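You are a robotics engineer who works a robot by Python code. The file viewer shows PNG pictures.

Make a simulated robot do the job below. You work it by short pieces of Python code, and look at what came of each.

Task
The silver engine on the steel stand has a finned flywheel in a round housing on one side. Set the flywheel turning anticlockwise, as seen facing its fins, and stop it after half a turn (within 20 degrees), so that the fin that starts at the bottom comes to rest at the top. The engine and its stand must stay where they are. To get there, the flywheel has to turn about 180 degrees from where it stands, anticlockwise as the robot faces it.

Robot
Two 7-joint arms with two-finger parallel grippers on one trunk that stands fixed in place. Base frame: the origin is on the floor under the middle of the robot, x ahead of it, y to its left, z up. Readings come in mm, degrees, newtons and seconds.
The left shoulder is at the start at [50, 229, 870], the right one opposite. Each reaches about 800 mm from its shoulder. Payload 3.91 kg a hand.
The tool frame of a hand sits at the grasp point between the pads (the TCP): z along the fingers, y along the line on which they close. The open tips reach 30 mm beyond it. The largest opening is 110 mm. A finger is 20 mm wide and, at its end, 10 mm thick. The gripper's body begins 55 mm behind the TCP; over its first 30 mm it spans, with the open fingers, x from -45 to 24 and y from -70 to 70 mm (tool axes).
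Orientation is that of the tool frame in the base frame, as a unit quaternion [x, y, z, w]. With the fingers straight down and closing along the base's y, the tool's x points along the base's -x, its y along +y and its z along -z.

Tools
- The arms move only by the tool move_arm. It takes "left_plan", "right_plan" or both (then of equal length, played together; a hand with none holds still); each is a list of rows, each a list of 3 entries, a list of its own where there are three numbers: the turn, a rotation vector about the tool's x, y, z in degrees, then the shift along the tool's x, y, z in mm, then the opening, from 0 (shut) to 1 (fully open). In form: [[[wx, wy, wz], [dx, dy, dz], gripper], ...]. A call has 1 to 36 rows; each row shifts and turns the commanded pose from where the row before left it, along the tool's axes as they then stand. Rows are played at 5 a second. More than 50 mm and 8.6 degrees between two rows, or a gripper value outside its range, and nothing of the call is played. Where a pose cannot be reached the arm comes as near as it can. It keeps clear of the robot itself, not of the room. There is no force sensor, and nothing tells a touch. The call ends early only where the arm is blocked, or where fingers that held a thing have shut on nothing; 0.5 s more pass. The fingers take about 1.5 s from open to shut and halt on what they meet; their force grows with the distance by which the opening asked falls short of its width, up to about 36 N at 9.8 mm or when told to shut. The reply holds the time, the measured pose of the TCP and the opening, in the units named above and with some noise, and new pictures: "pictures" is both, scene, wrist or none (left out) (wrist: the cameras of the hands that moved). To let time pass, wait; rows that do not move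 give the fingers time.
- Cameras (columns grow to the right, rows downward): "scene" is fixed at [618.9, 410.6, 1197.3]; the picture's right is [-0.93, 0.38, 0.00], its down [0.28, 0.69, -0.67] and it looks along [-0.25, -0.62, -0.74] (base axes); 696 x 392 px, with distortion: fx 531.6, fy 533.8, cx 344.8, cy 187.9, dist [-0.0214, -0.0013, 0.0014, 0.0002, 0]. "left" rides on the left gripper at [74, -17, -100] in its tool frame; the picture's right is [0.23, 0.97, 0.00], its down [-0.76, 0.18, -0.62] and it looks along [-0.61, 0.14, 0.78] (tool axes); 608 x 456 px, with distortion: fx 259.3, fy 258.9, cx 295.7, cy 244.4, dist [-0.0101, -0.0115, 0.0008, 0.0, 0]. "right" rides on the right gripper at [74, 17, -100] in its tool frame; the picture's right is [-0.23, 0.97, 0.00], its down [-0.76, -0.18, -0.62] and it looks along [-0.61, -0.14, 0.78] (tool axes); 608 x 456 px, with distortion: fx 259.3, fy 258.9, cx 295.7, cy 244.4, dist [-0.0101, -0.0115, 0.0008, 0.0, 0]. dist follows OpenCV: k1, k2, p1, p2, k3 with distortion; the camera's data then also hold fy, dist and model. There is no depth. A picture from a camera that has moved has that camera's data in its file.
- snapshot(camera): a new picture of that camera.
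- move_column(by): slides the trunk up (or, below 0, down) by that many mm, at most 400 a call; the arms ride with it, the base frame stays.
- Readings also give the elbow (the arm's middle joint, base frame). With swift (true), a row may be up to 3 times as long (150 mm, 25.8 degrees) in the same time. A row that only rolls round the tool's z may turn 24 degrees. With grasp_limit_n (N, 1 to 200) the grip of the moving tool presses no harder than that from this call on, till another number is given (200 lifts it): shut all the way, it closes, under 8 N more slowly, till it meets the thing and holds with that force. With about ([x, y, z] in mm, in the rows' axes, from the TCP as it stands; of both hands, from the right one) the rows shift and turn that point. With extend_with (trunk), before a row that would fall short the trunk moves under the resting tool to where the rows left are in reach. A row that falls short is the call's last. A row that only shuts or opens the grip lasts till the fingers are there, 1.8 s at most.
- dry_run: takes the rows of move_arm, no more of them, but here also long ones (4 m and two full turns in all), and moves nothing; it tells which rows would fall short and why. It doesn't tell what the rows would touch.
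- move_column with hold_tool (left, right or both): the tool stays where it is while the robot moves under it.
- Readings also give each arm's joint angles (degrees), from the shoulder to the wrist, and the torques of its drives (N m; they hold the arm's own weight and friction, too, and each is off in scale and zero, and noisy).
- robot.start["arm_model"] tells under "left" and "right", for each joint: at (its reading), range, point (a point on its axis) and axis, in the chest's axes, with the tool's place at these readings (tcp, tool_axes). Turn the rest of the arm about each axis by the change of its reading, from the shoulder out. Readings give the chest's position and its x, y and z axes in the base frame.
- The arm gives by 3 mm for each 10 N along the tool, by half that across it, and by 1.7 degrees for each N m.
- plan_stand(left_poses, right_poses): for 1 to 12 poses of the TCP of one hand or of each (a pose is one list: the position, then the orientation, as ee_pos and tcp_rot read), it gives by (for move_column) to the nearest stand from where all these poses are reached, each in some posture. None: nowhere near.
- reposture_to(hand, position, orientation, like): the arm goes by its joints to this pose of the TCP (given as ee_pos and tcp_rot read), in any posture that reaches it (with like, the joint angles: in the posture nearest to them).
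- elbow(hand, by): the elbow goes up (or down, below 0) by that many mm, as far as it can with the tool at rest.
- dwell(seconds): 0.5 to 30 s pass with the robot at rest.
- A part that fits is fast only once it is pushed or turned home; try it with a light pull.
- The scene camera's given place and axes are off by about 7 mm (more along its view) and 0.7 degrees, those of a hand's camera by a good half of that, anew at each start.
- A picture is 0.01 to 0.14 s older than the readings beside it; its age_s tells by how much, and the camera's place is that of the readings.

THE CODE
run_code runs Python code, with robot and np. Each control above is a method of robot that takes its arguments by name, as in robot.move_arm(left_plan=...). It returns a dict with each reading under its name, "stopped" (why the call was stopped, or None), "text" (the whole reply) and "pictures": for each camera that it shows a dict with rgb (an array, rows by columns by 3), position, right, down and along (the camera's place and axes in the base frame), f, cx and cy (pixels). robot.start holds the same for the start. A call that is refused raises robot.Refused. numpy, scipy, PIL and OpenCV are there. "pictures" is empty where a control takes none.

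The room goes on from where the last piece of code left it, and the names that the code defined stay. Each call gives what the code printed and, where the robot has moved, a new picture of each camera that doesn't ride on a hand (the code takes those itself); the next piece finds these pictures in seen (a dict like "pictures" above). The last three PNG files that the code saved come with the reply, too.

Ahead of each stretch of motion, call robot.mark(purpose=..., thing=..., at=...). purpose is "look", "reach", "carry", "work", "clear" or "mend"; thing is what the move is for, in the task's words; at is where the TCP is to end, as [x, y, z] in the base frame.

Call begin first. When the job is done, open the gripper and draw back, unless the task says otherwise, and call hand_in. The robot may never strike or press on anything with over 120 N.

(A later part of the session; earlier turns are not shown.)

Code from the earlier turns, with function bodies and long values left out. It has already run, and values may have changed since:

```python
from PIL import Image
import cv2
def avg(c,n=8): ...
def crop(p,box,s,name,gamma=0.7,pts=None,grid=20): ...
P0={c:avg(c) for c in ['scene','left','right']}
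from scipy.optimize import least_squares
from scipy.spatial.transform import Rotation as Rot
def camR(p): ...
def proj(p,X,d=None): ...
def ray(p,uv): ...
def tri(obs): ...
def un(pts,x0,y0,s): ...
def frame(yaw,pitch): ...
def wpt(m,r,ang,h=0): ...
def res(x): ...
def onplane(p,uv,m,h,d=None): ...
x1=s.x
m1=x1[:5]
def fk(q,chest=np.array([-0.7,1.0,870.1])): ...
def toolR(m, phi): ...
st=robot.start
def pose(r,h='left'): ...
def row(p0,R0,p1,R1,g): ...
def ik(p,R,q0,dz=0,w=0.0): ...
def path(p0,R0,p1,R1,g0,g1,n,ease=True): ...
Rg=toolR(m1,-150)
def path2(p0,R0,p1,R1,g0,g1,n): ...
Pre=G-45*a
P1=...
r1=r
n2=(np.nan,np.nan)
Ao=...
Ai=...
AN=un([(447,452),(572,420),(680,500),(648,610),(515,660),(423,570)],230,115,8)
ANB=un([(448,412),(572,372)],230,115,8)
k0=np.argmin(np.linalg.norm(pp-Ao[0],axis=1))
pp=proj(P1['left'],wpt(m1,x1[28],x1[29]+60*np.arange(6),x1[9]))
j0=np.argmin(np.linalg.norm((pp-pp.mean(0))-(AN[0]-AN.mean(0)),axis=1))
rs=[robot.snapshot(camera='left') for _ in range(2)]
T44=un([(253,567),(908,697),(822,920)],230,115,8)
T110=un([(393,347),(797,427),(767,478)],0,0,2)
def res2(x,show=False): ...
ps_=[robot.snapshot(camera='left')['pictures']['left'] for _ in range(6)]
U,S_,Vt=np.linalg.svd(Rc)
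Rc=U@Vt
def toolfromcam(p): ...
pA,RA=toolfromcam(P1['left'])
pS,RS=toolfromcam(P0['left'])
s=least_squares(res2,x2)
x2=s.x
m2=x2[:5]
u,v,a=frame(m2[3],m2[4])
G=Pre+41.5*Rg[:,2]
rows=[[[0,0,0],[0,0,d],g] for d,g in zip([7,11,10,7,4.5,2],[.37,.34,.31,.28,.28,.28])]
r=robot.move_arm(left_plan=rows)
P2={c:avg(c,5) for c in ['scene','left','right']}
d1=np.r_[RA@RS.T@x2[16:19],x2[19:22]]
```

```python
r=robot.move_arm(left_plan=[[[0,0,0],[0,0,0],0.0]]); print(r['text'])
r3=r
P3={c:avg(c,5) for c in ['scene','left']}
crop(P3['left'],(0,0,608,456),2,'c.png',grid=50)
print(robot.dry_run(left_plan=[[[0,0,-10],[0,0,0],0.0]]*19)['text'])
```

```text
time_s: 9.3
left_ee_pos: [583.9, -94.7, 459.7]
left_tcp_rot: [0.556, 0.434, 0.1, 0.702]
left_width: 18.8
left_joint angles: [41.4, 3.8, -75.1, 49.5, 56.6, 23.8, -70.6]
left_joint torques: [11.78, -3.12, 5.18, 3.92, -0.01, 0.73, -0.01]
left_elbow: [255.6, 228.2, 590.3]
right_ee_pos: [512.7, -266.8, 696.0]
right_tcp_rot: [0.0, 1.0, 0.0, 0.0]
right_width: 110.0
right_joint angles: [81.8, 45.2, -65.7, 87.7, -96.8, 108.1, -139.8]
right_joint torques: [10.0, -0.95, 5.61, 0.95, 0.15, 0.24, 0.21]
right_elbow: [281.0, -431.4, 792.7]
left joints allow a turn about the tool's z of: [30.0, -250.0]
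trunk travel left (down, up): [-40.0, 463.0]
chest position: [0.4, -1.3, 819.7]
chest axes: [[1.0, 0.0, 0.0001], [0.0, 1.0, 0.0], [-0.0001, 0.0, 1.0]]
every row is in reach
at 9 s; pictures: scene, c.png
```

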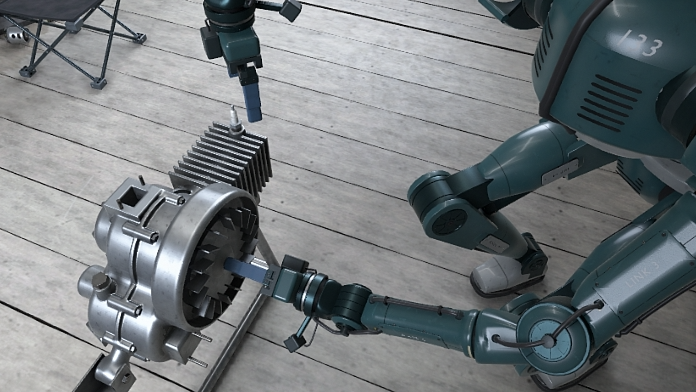

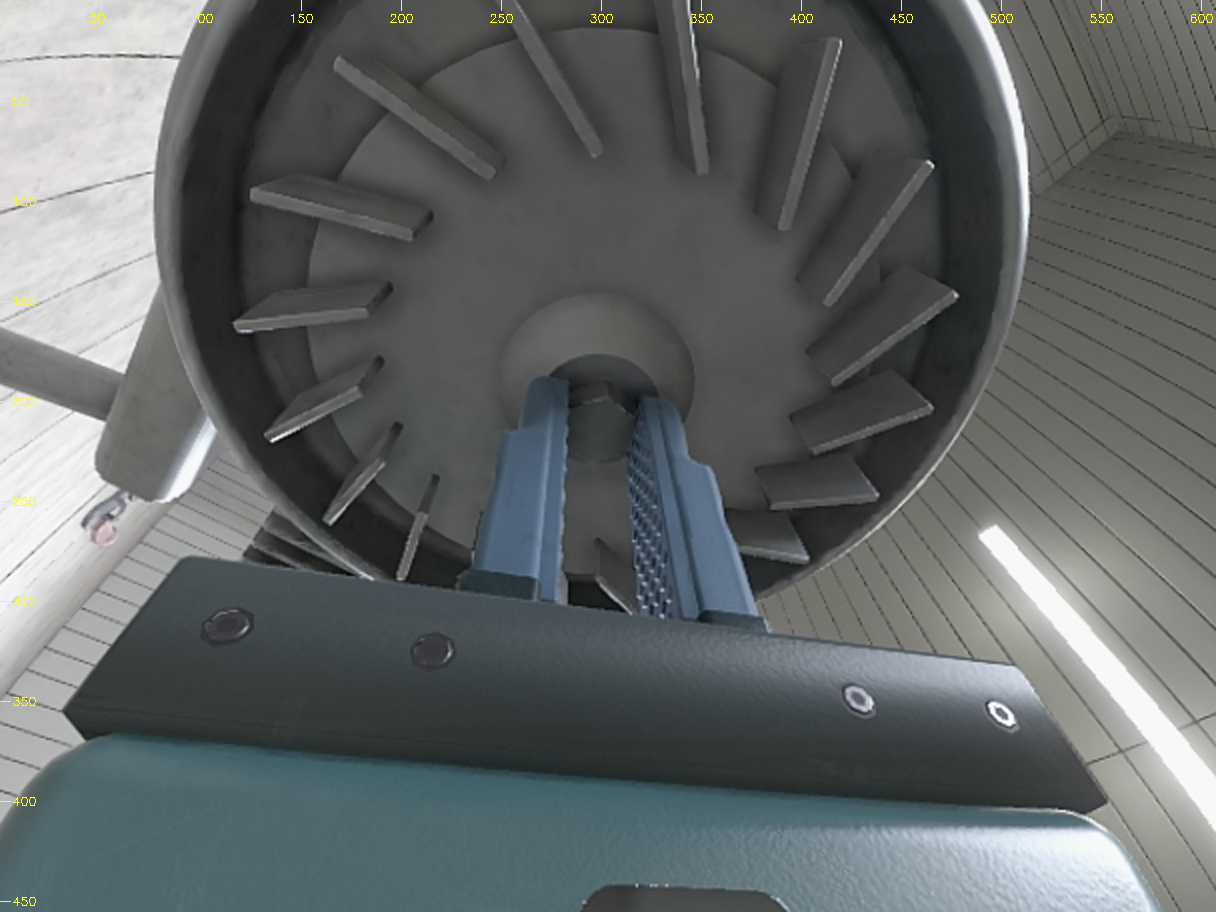

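```python
robot.mark(purpose='work',thing='flywheel: half a turn anticlockwise',at=[float(c) for c in G])
r=robot.move_arm(left_plan=[[[0,0,-d],[0,0,0],0.0] for d in [3,6,8,8,5]]); print(r['text'])
def phi_of(r):
    R=pose(r)[1]; return np.degrees(np.arctan2(R[:,0]@v,R[:,0]@u))
print(phi_of(r3),phi_of(r))
P4={c:avg(c,5) for c in ['scene','left']}
crop(P4['scene'],(140,170,320,350),5,'b.png')
crop(P4['left'],(0,0,608,456),2,'c.png',grid=50)
```

```text
time_s: 10.7
left_ee_pos: [584.1, -94.5, 459.8]
left_tcp_rot: [0.43, 0.561, -0.083, 0.702]
left_width: 19.1
left_joint angles: [43.1, 4.3, -78.9, 49.5, 61.5, 25.0, -42.4]
left_joint torques: [11.92, -2.66, 5.75, 3.61, 0.64, 0.25, 0.34]
left_elbow: [264.7, 234.5, 597.0]
right_ee_pos: [512.6, -266.8, 696.2]
right_tcp_rot: [0.0, 1.0, 0.0, 0.0]
right_width: 110.0
right_joint angles: [81.8, 45.2, -65.7, 87.7, -96.8, 108.1, -139.8]
right_joint torques: [10.2, -0.92, 5.43, 0.94, 0.18, 0.23, 0.2]
right_elbow: [281.0, -431.4, 792.7]
left joints allow a turn about the tool's z of: [70.0, -220.0]
trunk travel left (down, up): [-40.0, 463.0]
chest position: [0.2, -1.2, 819.6]
chest axes: [[1.0, 0.0, 0.0005], [0.0, 1.0, -0.0001], [-0.0005, 0.0001, 1.0]]
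-150.13096381555042 -120.72579085281033
at 11 s; pictures: scene, b.png, c.png
```

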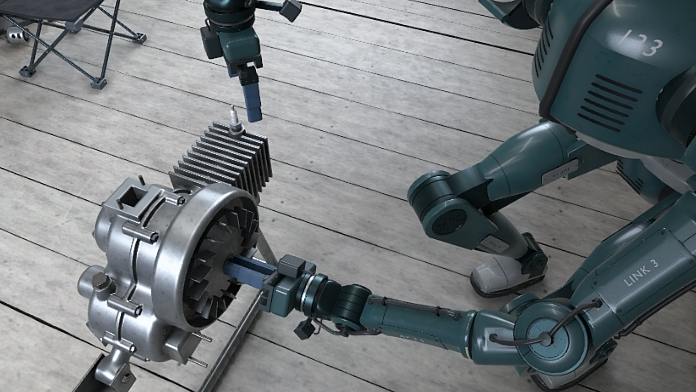

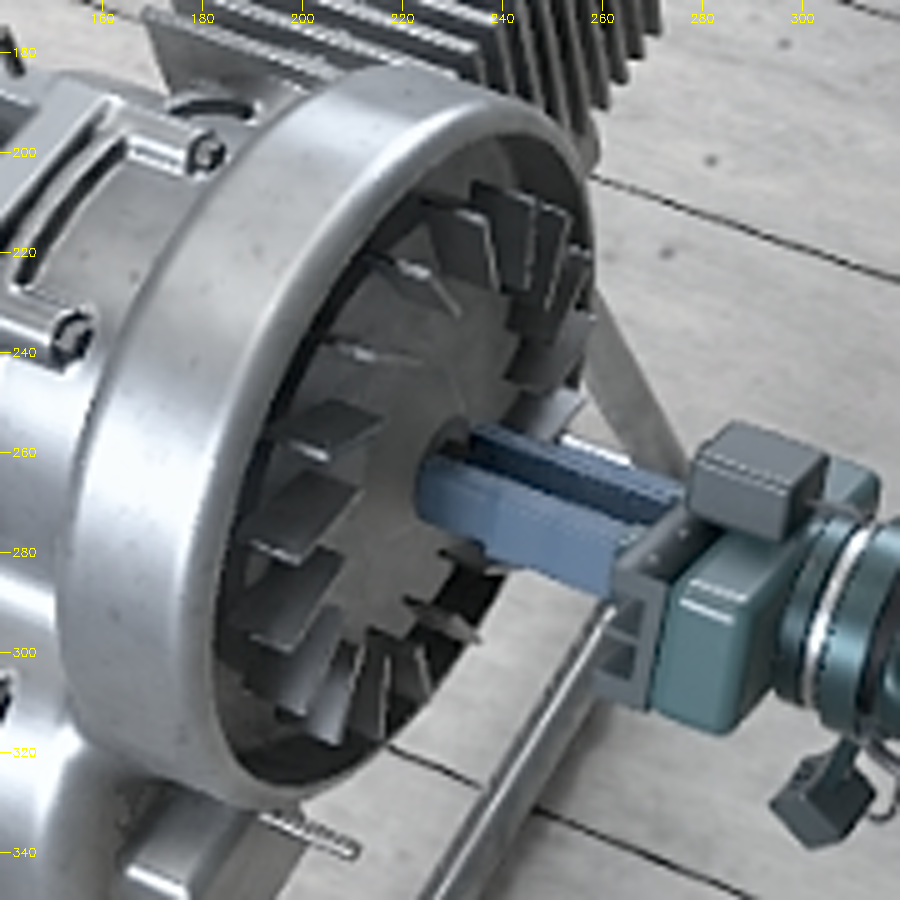

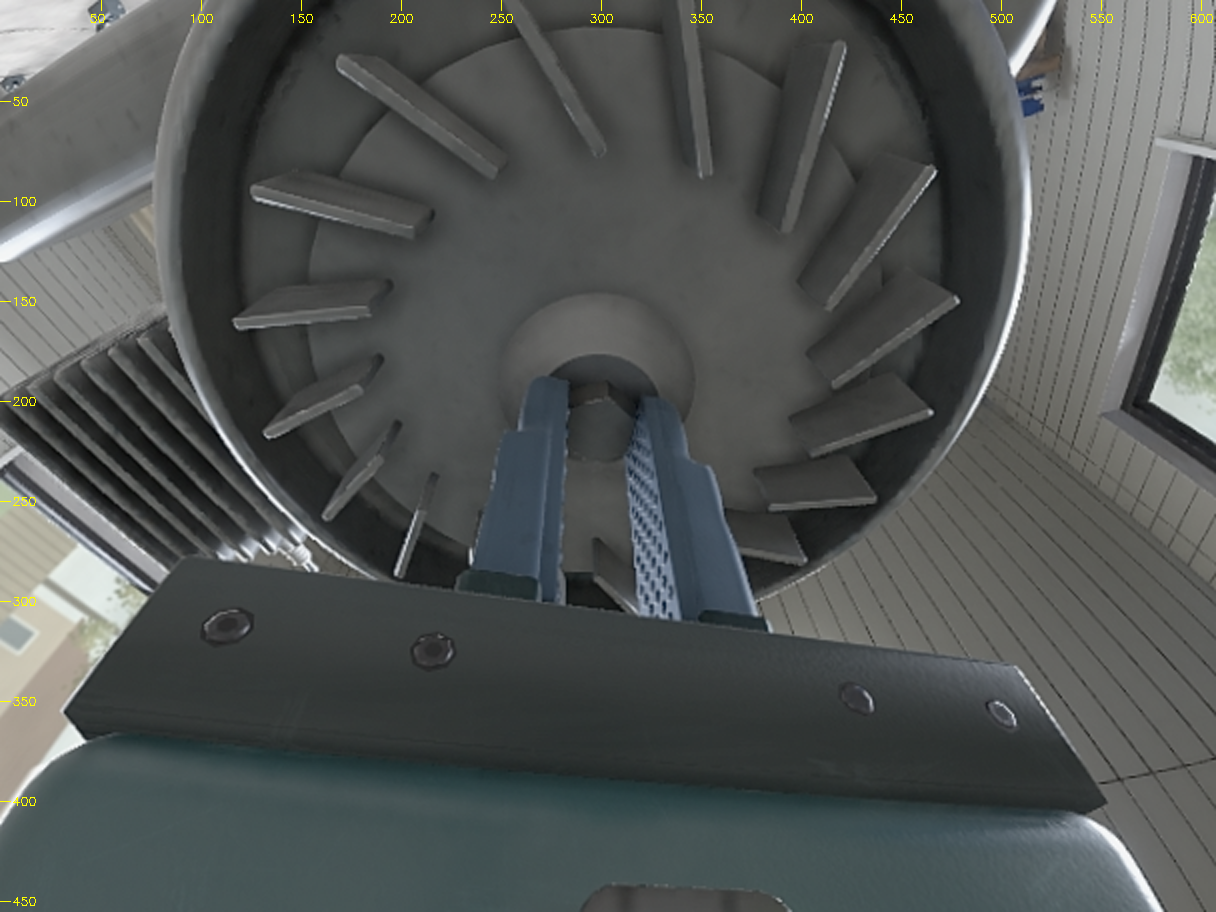

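```python
steps=[3,6,9]+[10.]*11+[9,7,5,2.5]; print(sum(steps))
r=robot.move_arm(left_plan=[[[0,0,-d],[0,0,0],0.0] for d in steps]); print(r['text'])
r5=r
print(phi_of(r3),phi_of(r))
P5={c:avg(c,8) for c in ['scene','left']}
crop(P5['scene'],(140,170,320,350),5,'b.png')
crop(P5['left'],(0,0,608,456),2,'c.png',grid=50)
```

```text
151.5
time_s: 14.5
left_ee_pos: [584.3, -94.5, 459.7]
left_tcp_rot: [0.439, -0.556, 0.7, -0.091]
left_width: 18.8
left_joint angles: [49.1, 4.8, -92.5, 49.5, 78.4, 30.6, 104.7]
left_joint torques: [12.62, -2.54, 6.06, 3.01, 0.47, 0.87, 0.27]
left_elbow: [282.6, 235.9, 614.8]
right_ee_pos: [512.7, -266.8, 696.1]
right_tcp_rot: [0.0, 1.0, 0.0, 0.0]
right_width: 110.0
right_joint angles: [81.8, 45.2, -65.7, 87.7, -96.8, 108.1, -139.8]
right_joint torques: [10.24, -0.86, 5.32, 1.06, 0.13, 0.23, 0.21]
right_elbow: [281.0, -431.4, 792.7]
left joints allow a turn about the tool's z of: [220.0, -60.0]
trunk travel left (down, up): [-40.0, 463.0]
chest position: [0.3, -1.3, 819.8]
chest axes: [[1.0, 0.0, 0.0001], [0.0, 1.0, 0.0], [-0.0001, 0.0, 1.0]]
-150.13096381555042 30.88794243912562
at 14 s; pictures: scene, b.png, c.png
```

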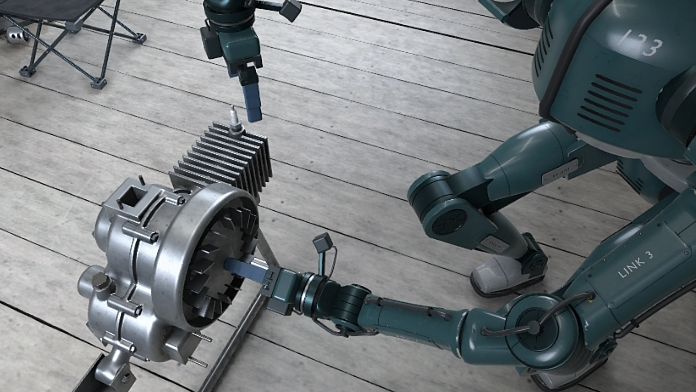

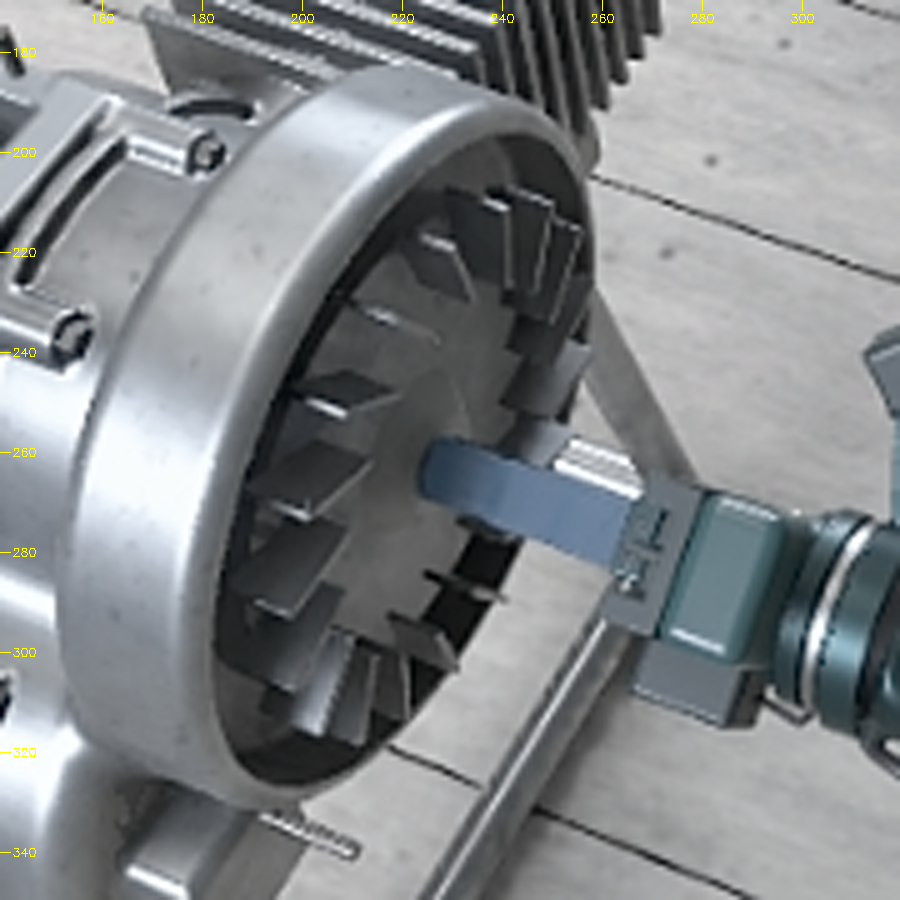

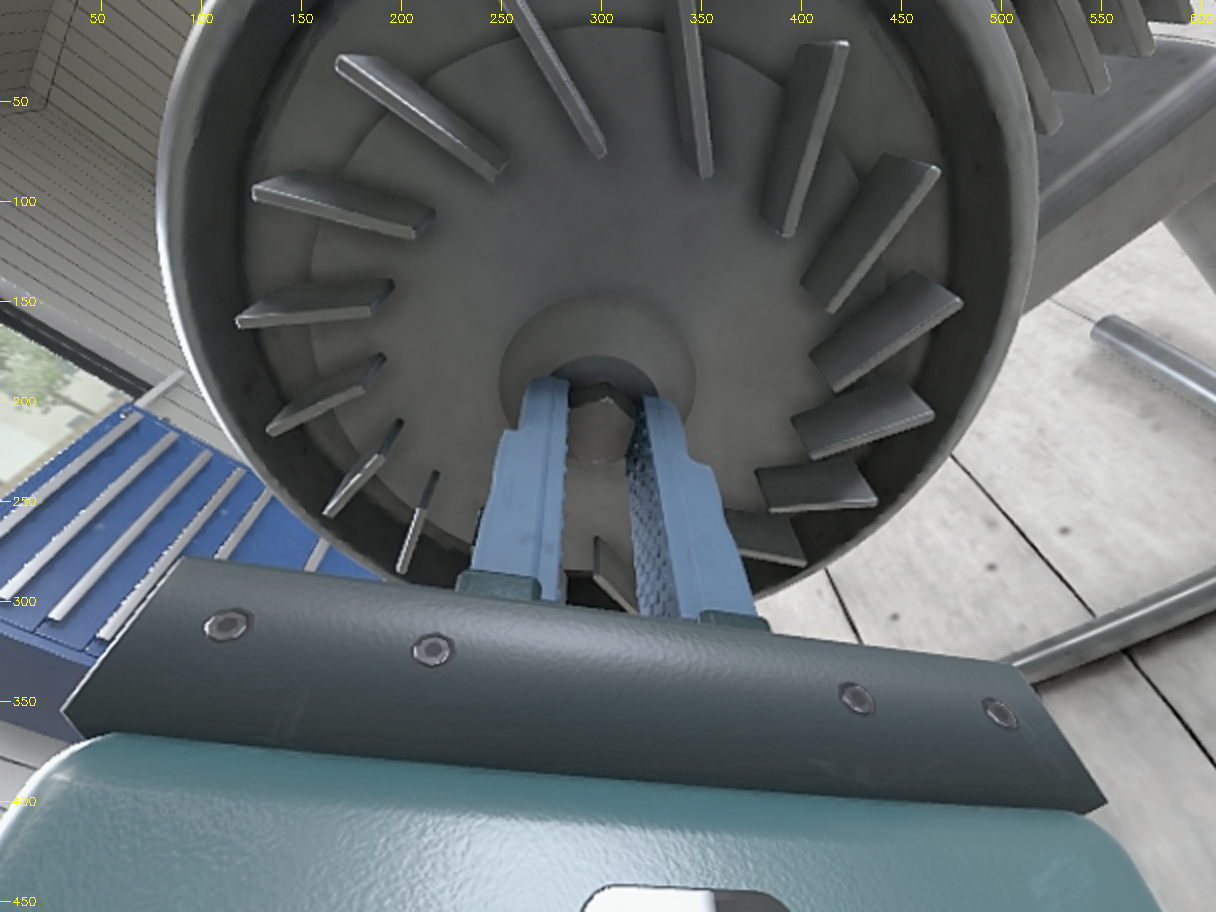

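```python
from scipy.ndimage import gaussian_filter
def rect(p,rot=0,S=4,Rm=62):
    pt,Rt=toolfromcam(p); d=np.r_[Rt@RS.T@x2[16:19],x2[19:22]]
    g=np.arange(-Rm*S,Rm*S)/S; X,Y=np.meshgrid(g,-g); c,s_=np.cos(np.radians(rot)),np.sin(np.radians(rot))
    W=m2[:3]+x2[31]*a+(c*X-s_*Y).reshape(-1,1)*u+(s_*X+c*Y).reshape(-1,1)*v
    uv=proj(p,W,d).reshape(*X.shape,2).astype(np.float32)
    im=cv2.remap(p['rgb'].astype(np.float32),uv[...,0],uv[...,1],cv2.INTER_CUBIC)
    rr=np.hypot(X,Y); blue=cv2.dilate((im[...,2]>im[...,0]*1.2).astype(np.uint8),np.ones((21,21)))>0
    mk=((rr>35)&(rr<58)&~blue).astype(float); L=np.log(im.mean(2).clip(1))
    f=lambda s: gaussian_filter(L*mk,s)/(gaussian_filter(mk,s)+1e-6)
    return (f(2)-f(7))*mk,mk
def match(pa,pb):
    A,ma=rect(pa); out=[]
    for rot in range(0,360,20):
        B,mb=rect(pb,rot); best_=-1
        for dx in range(-8,9,2):
            for dy in range(-8,9,2):
                Bs=np.roll(B,(dy,dx),(0,1)); mm=(ma*np.roll(mb,(dy,dx),(0,1)))>0
                best_=max(best_,np.corrcoef(A[mm].clip(-.02,.02),Bs[mm].clip(-.02,.02))[0,1])
        out.append((rot,round(float(best_),2)))
    return out
print(match(P2['left'],P5['left']))
Image.fromarray((np.hstack([rect(P2['left'])[0],rect(P5['left'],180)[0]])*4000+128).clip(0,255).astype(np.uint8)).save('a.png')
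```

```text
[(0, 0.14), (20, 0.14), (40, 0.05), (60, 0.09), (80, 0.11), (100, 0.1), (120, 0.1), (140, 0.16), (160, 0.17), (180, 0.69), (200, 0.18), (220, 0.17), (240, 0.16), (260, 0.1), (280, 0.07), (300, 0.14), (320, 0.04), (340, 0.12)]
at 14 s; pictures: a.png
```

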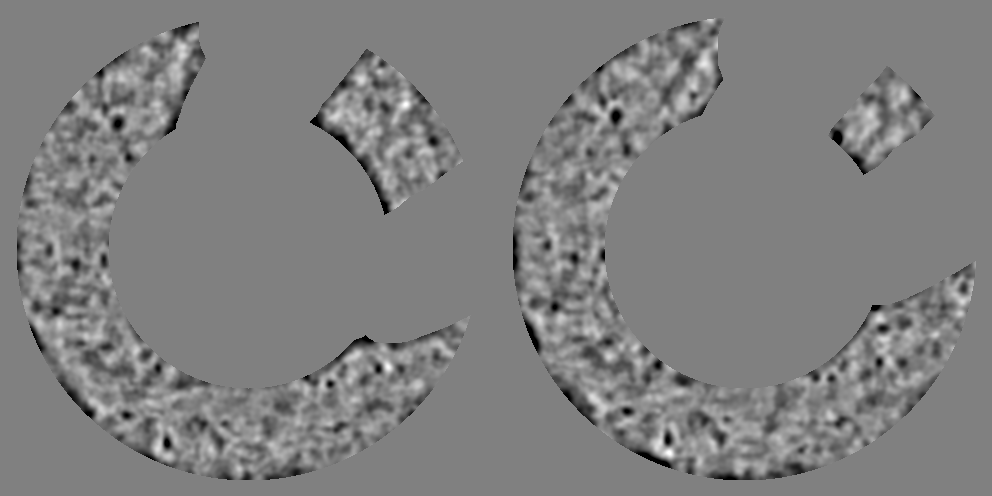

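```python
E=G-120*Rg[:,2]
rows=[[[0,0,0],[0,0,0],0.35]]+[[[0,0,0],[0,0,-d],g] for d,g in zip([6,14,22,26,24,18,10],[.4,.5,.62,.75,.88,1,1])]
dr=robot.dry_run(left_plan=rows)['text']; print(dr)
if dr.startswith('every'):
    robot.mark(purpose='clear',thing='flywheel',at=[float(c) for c in E])
    r=robot.move_arm(left_plan=rows); print(r['text'])
    P6={c:avg(c,8) for c in ['scene','left']}
    print(match(P2['left'],P6['left']))
    crop(P6['scene'],(140,170,290,350),6,'b.png')
    crop(P6['left'],(0,0,608,456),2,'c.png',grid=50)
    D=np.abs(P6['scene']['rgb']-P0['scene']['rgb']).mean(2)
    Image.fromarray((D*4).clip(0,255).astype(np.uint8)).resize((1392,784)).save('a.png')
```

```text
every row is in reach
time_s: 16.9
left_ee_pos: [498.4, -10.9, 459.3]
left_tcp_rot: [0.44, -0.553, 0.702, -0.091]
left_width: 110.0
left_joint angles: [40.8, 27.1, -89.8, 81.2, 86.8, 32.9, 86.0]
left_joint torques: [10.17, -0.13, 6.71, 3.54, -0.41, 0.83, 0.04]
left_elbow: [236.5, 349.6, 607.1]
right_ee_pos: [512.8, -266.9, 696.0]
right_tcp_rot: [0.0, 1.0, 0.0, 0.0]
right_width: 110.0
right_joint angles: [81.8, 45.2, -65.7, 87.7, -96.8, 108.1, -139.8]
right_joint torques: [10.23, -1.17, 5.6, 1.02, 0.13, 0.2, 0.24]
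right_elbow: [281.0, -431.4, 792.7]
left joints allow a turn about the tool's z of: [310.0, -80.0]
trunk travel left (down, up): [-40.0, 463.0]
chest position: [0.4, -1.3, 819.4]
chest axes: [[1.0, 0.0, 0.0], [0.0, 1.0, 0.0], [0.0, 0.0, 1.0]]
[(0, 0.11), (20, 0.1), (40, 0.11), (60, 0.12), (80, 0.13), (100, 0.16), (120, 0.12), (140, 0.19), (160, 0.19), (180, 0.7), (200, 0.21), (220, 0.17), (240, 0.14), (260, 0.09), (280, 0.09), (300, 0.09), (320, 0.05), (340, 0.09)]
at 17 s; pictures: scene, b.png, c.png, a.png
```

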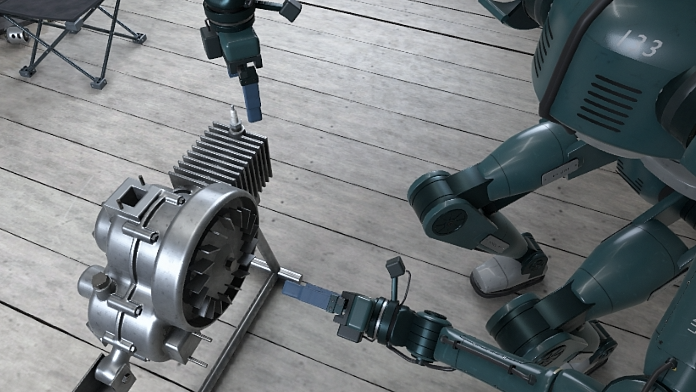

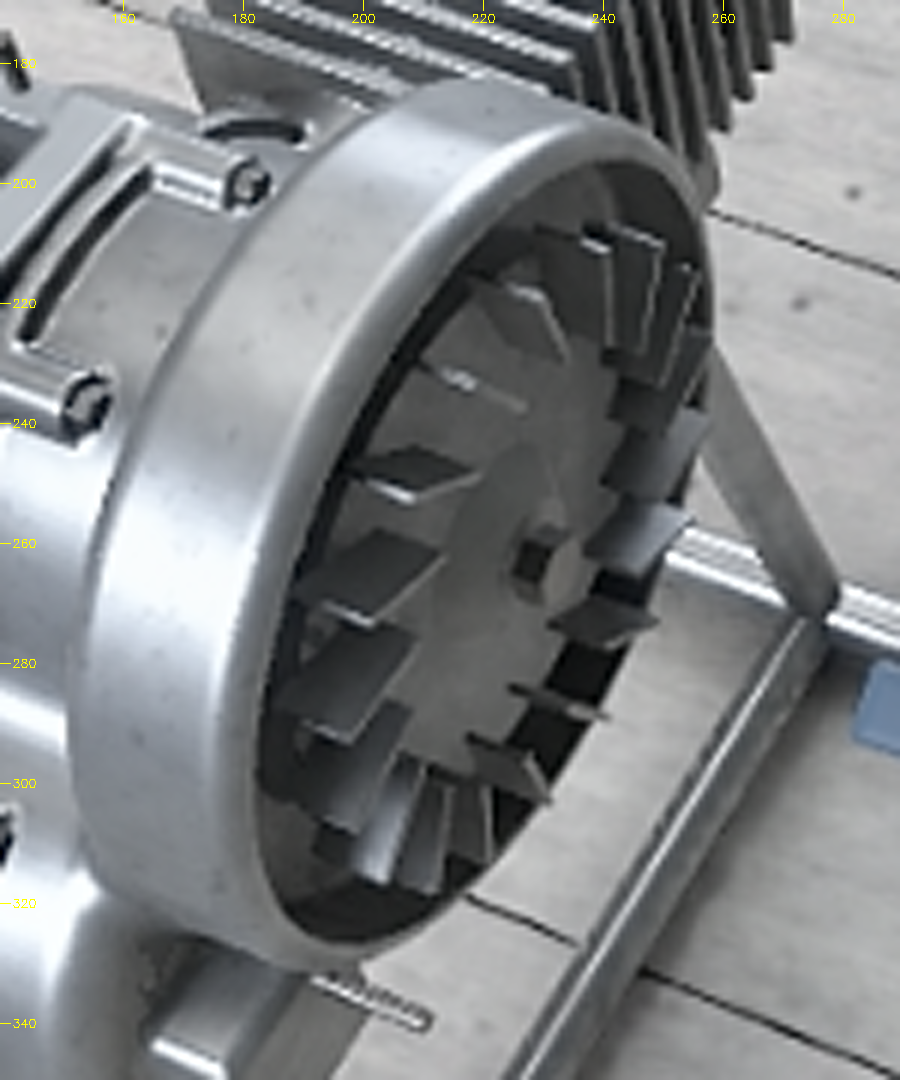

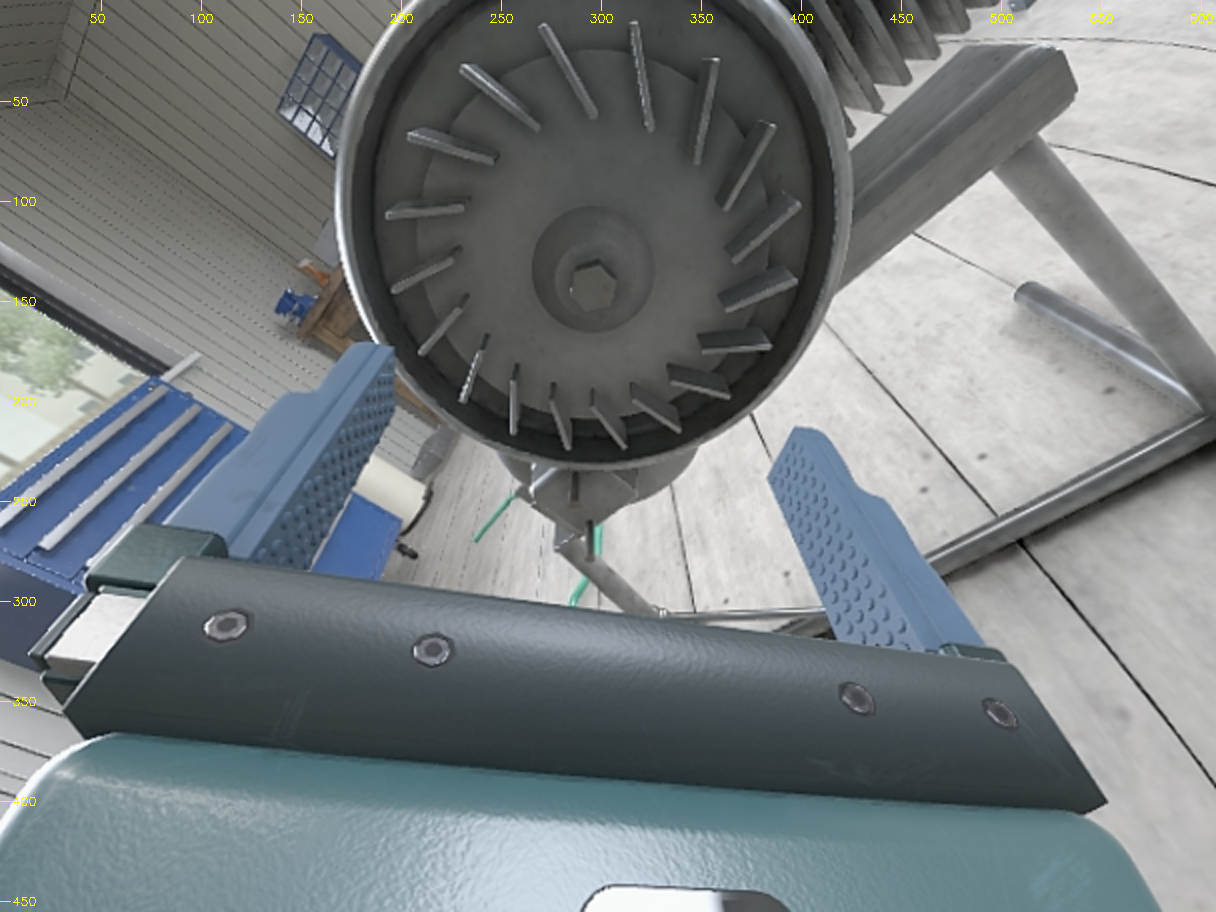

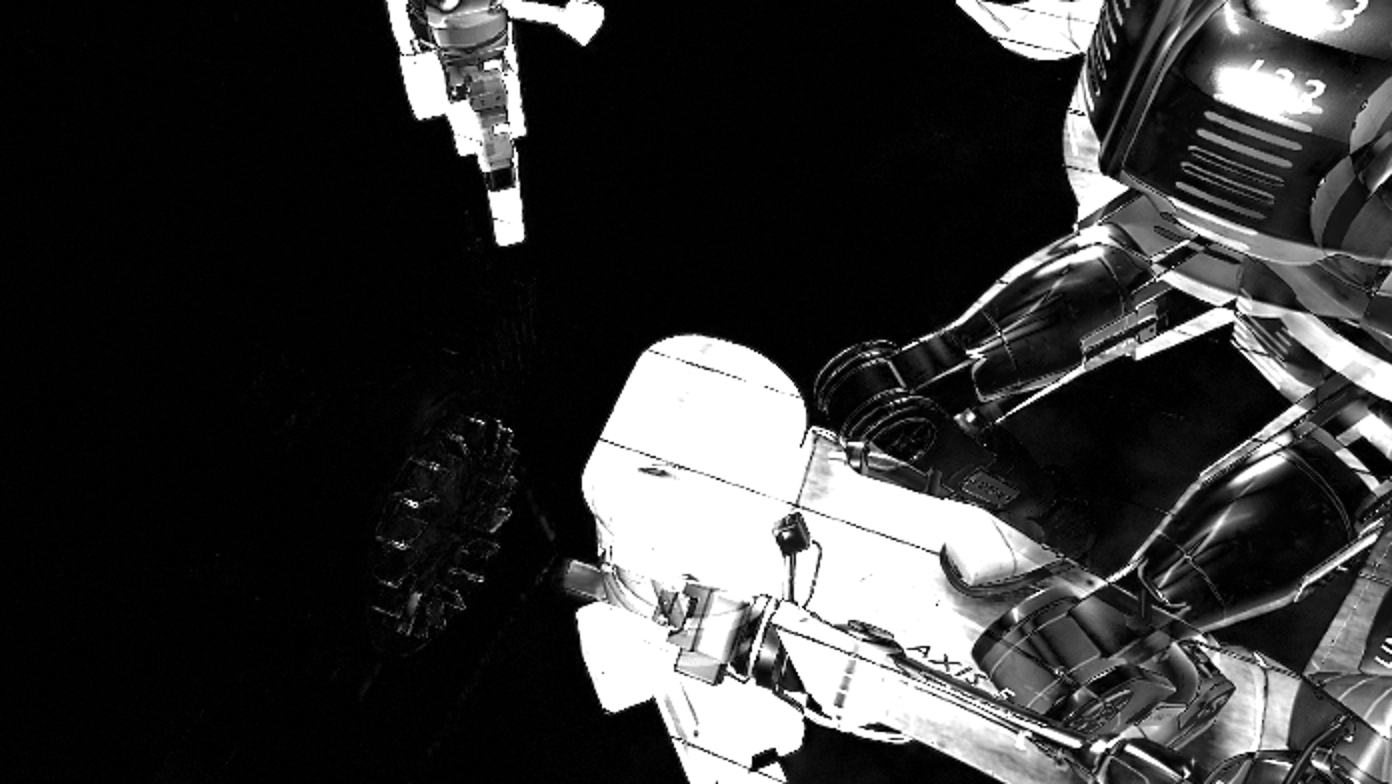

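Request:
hand_in()

```text
Handed in.
```

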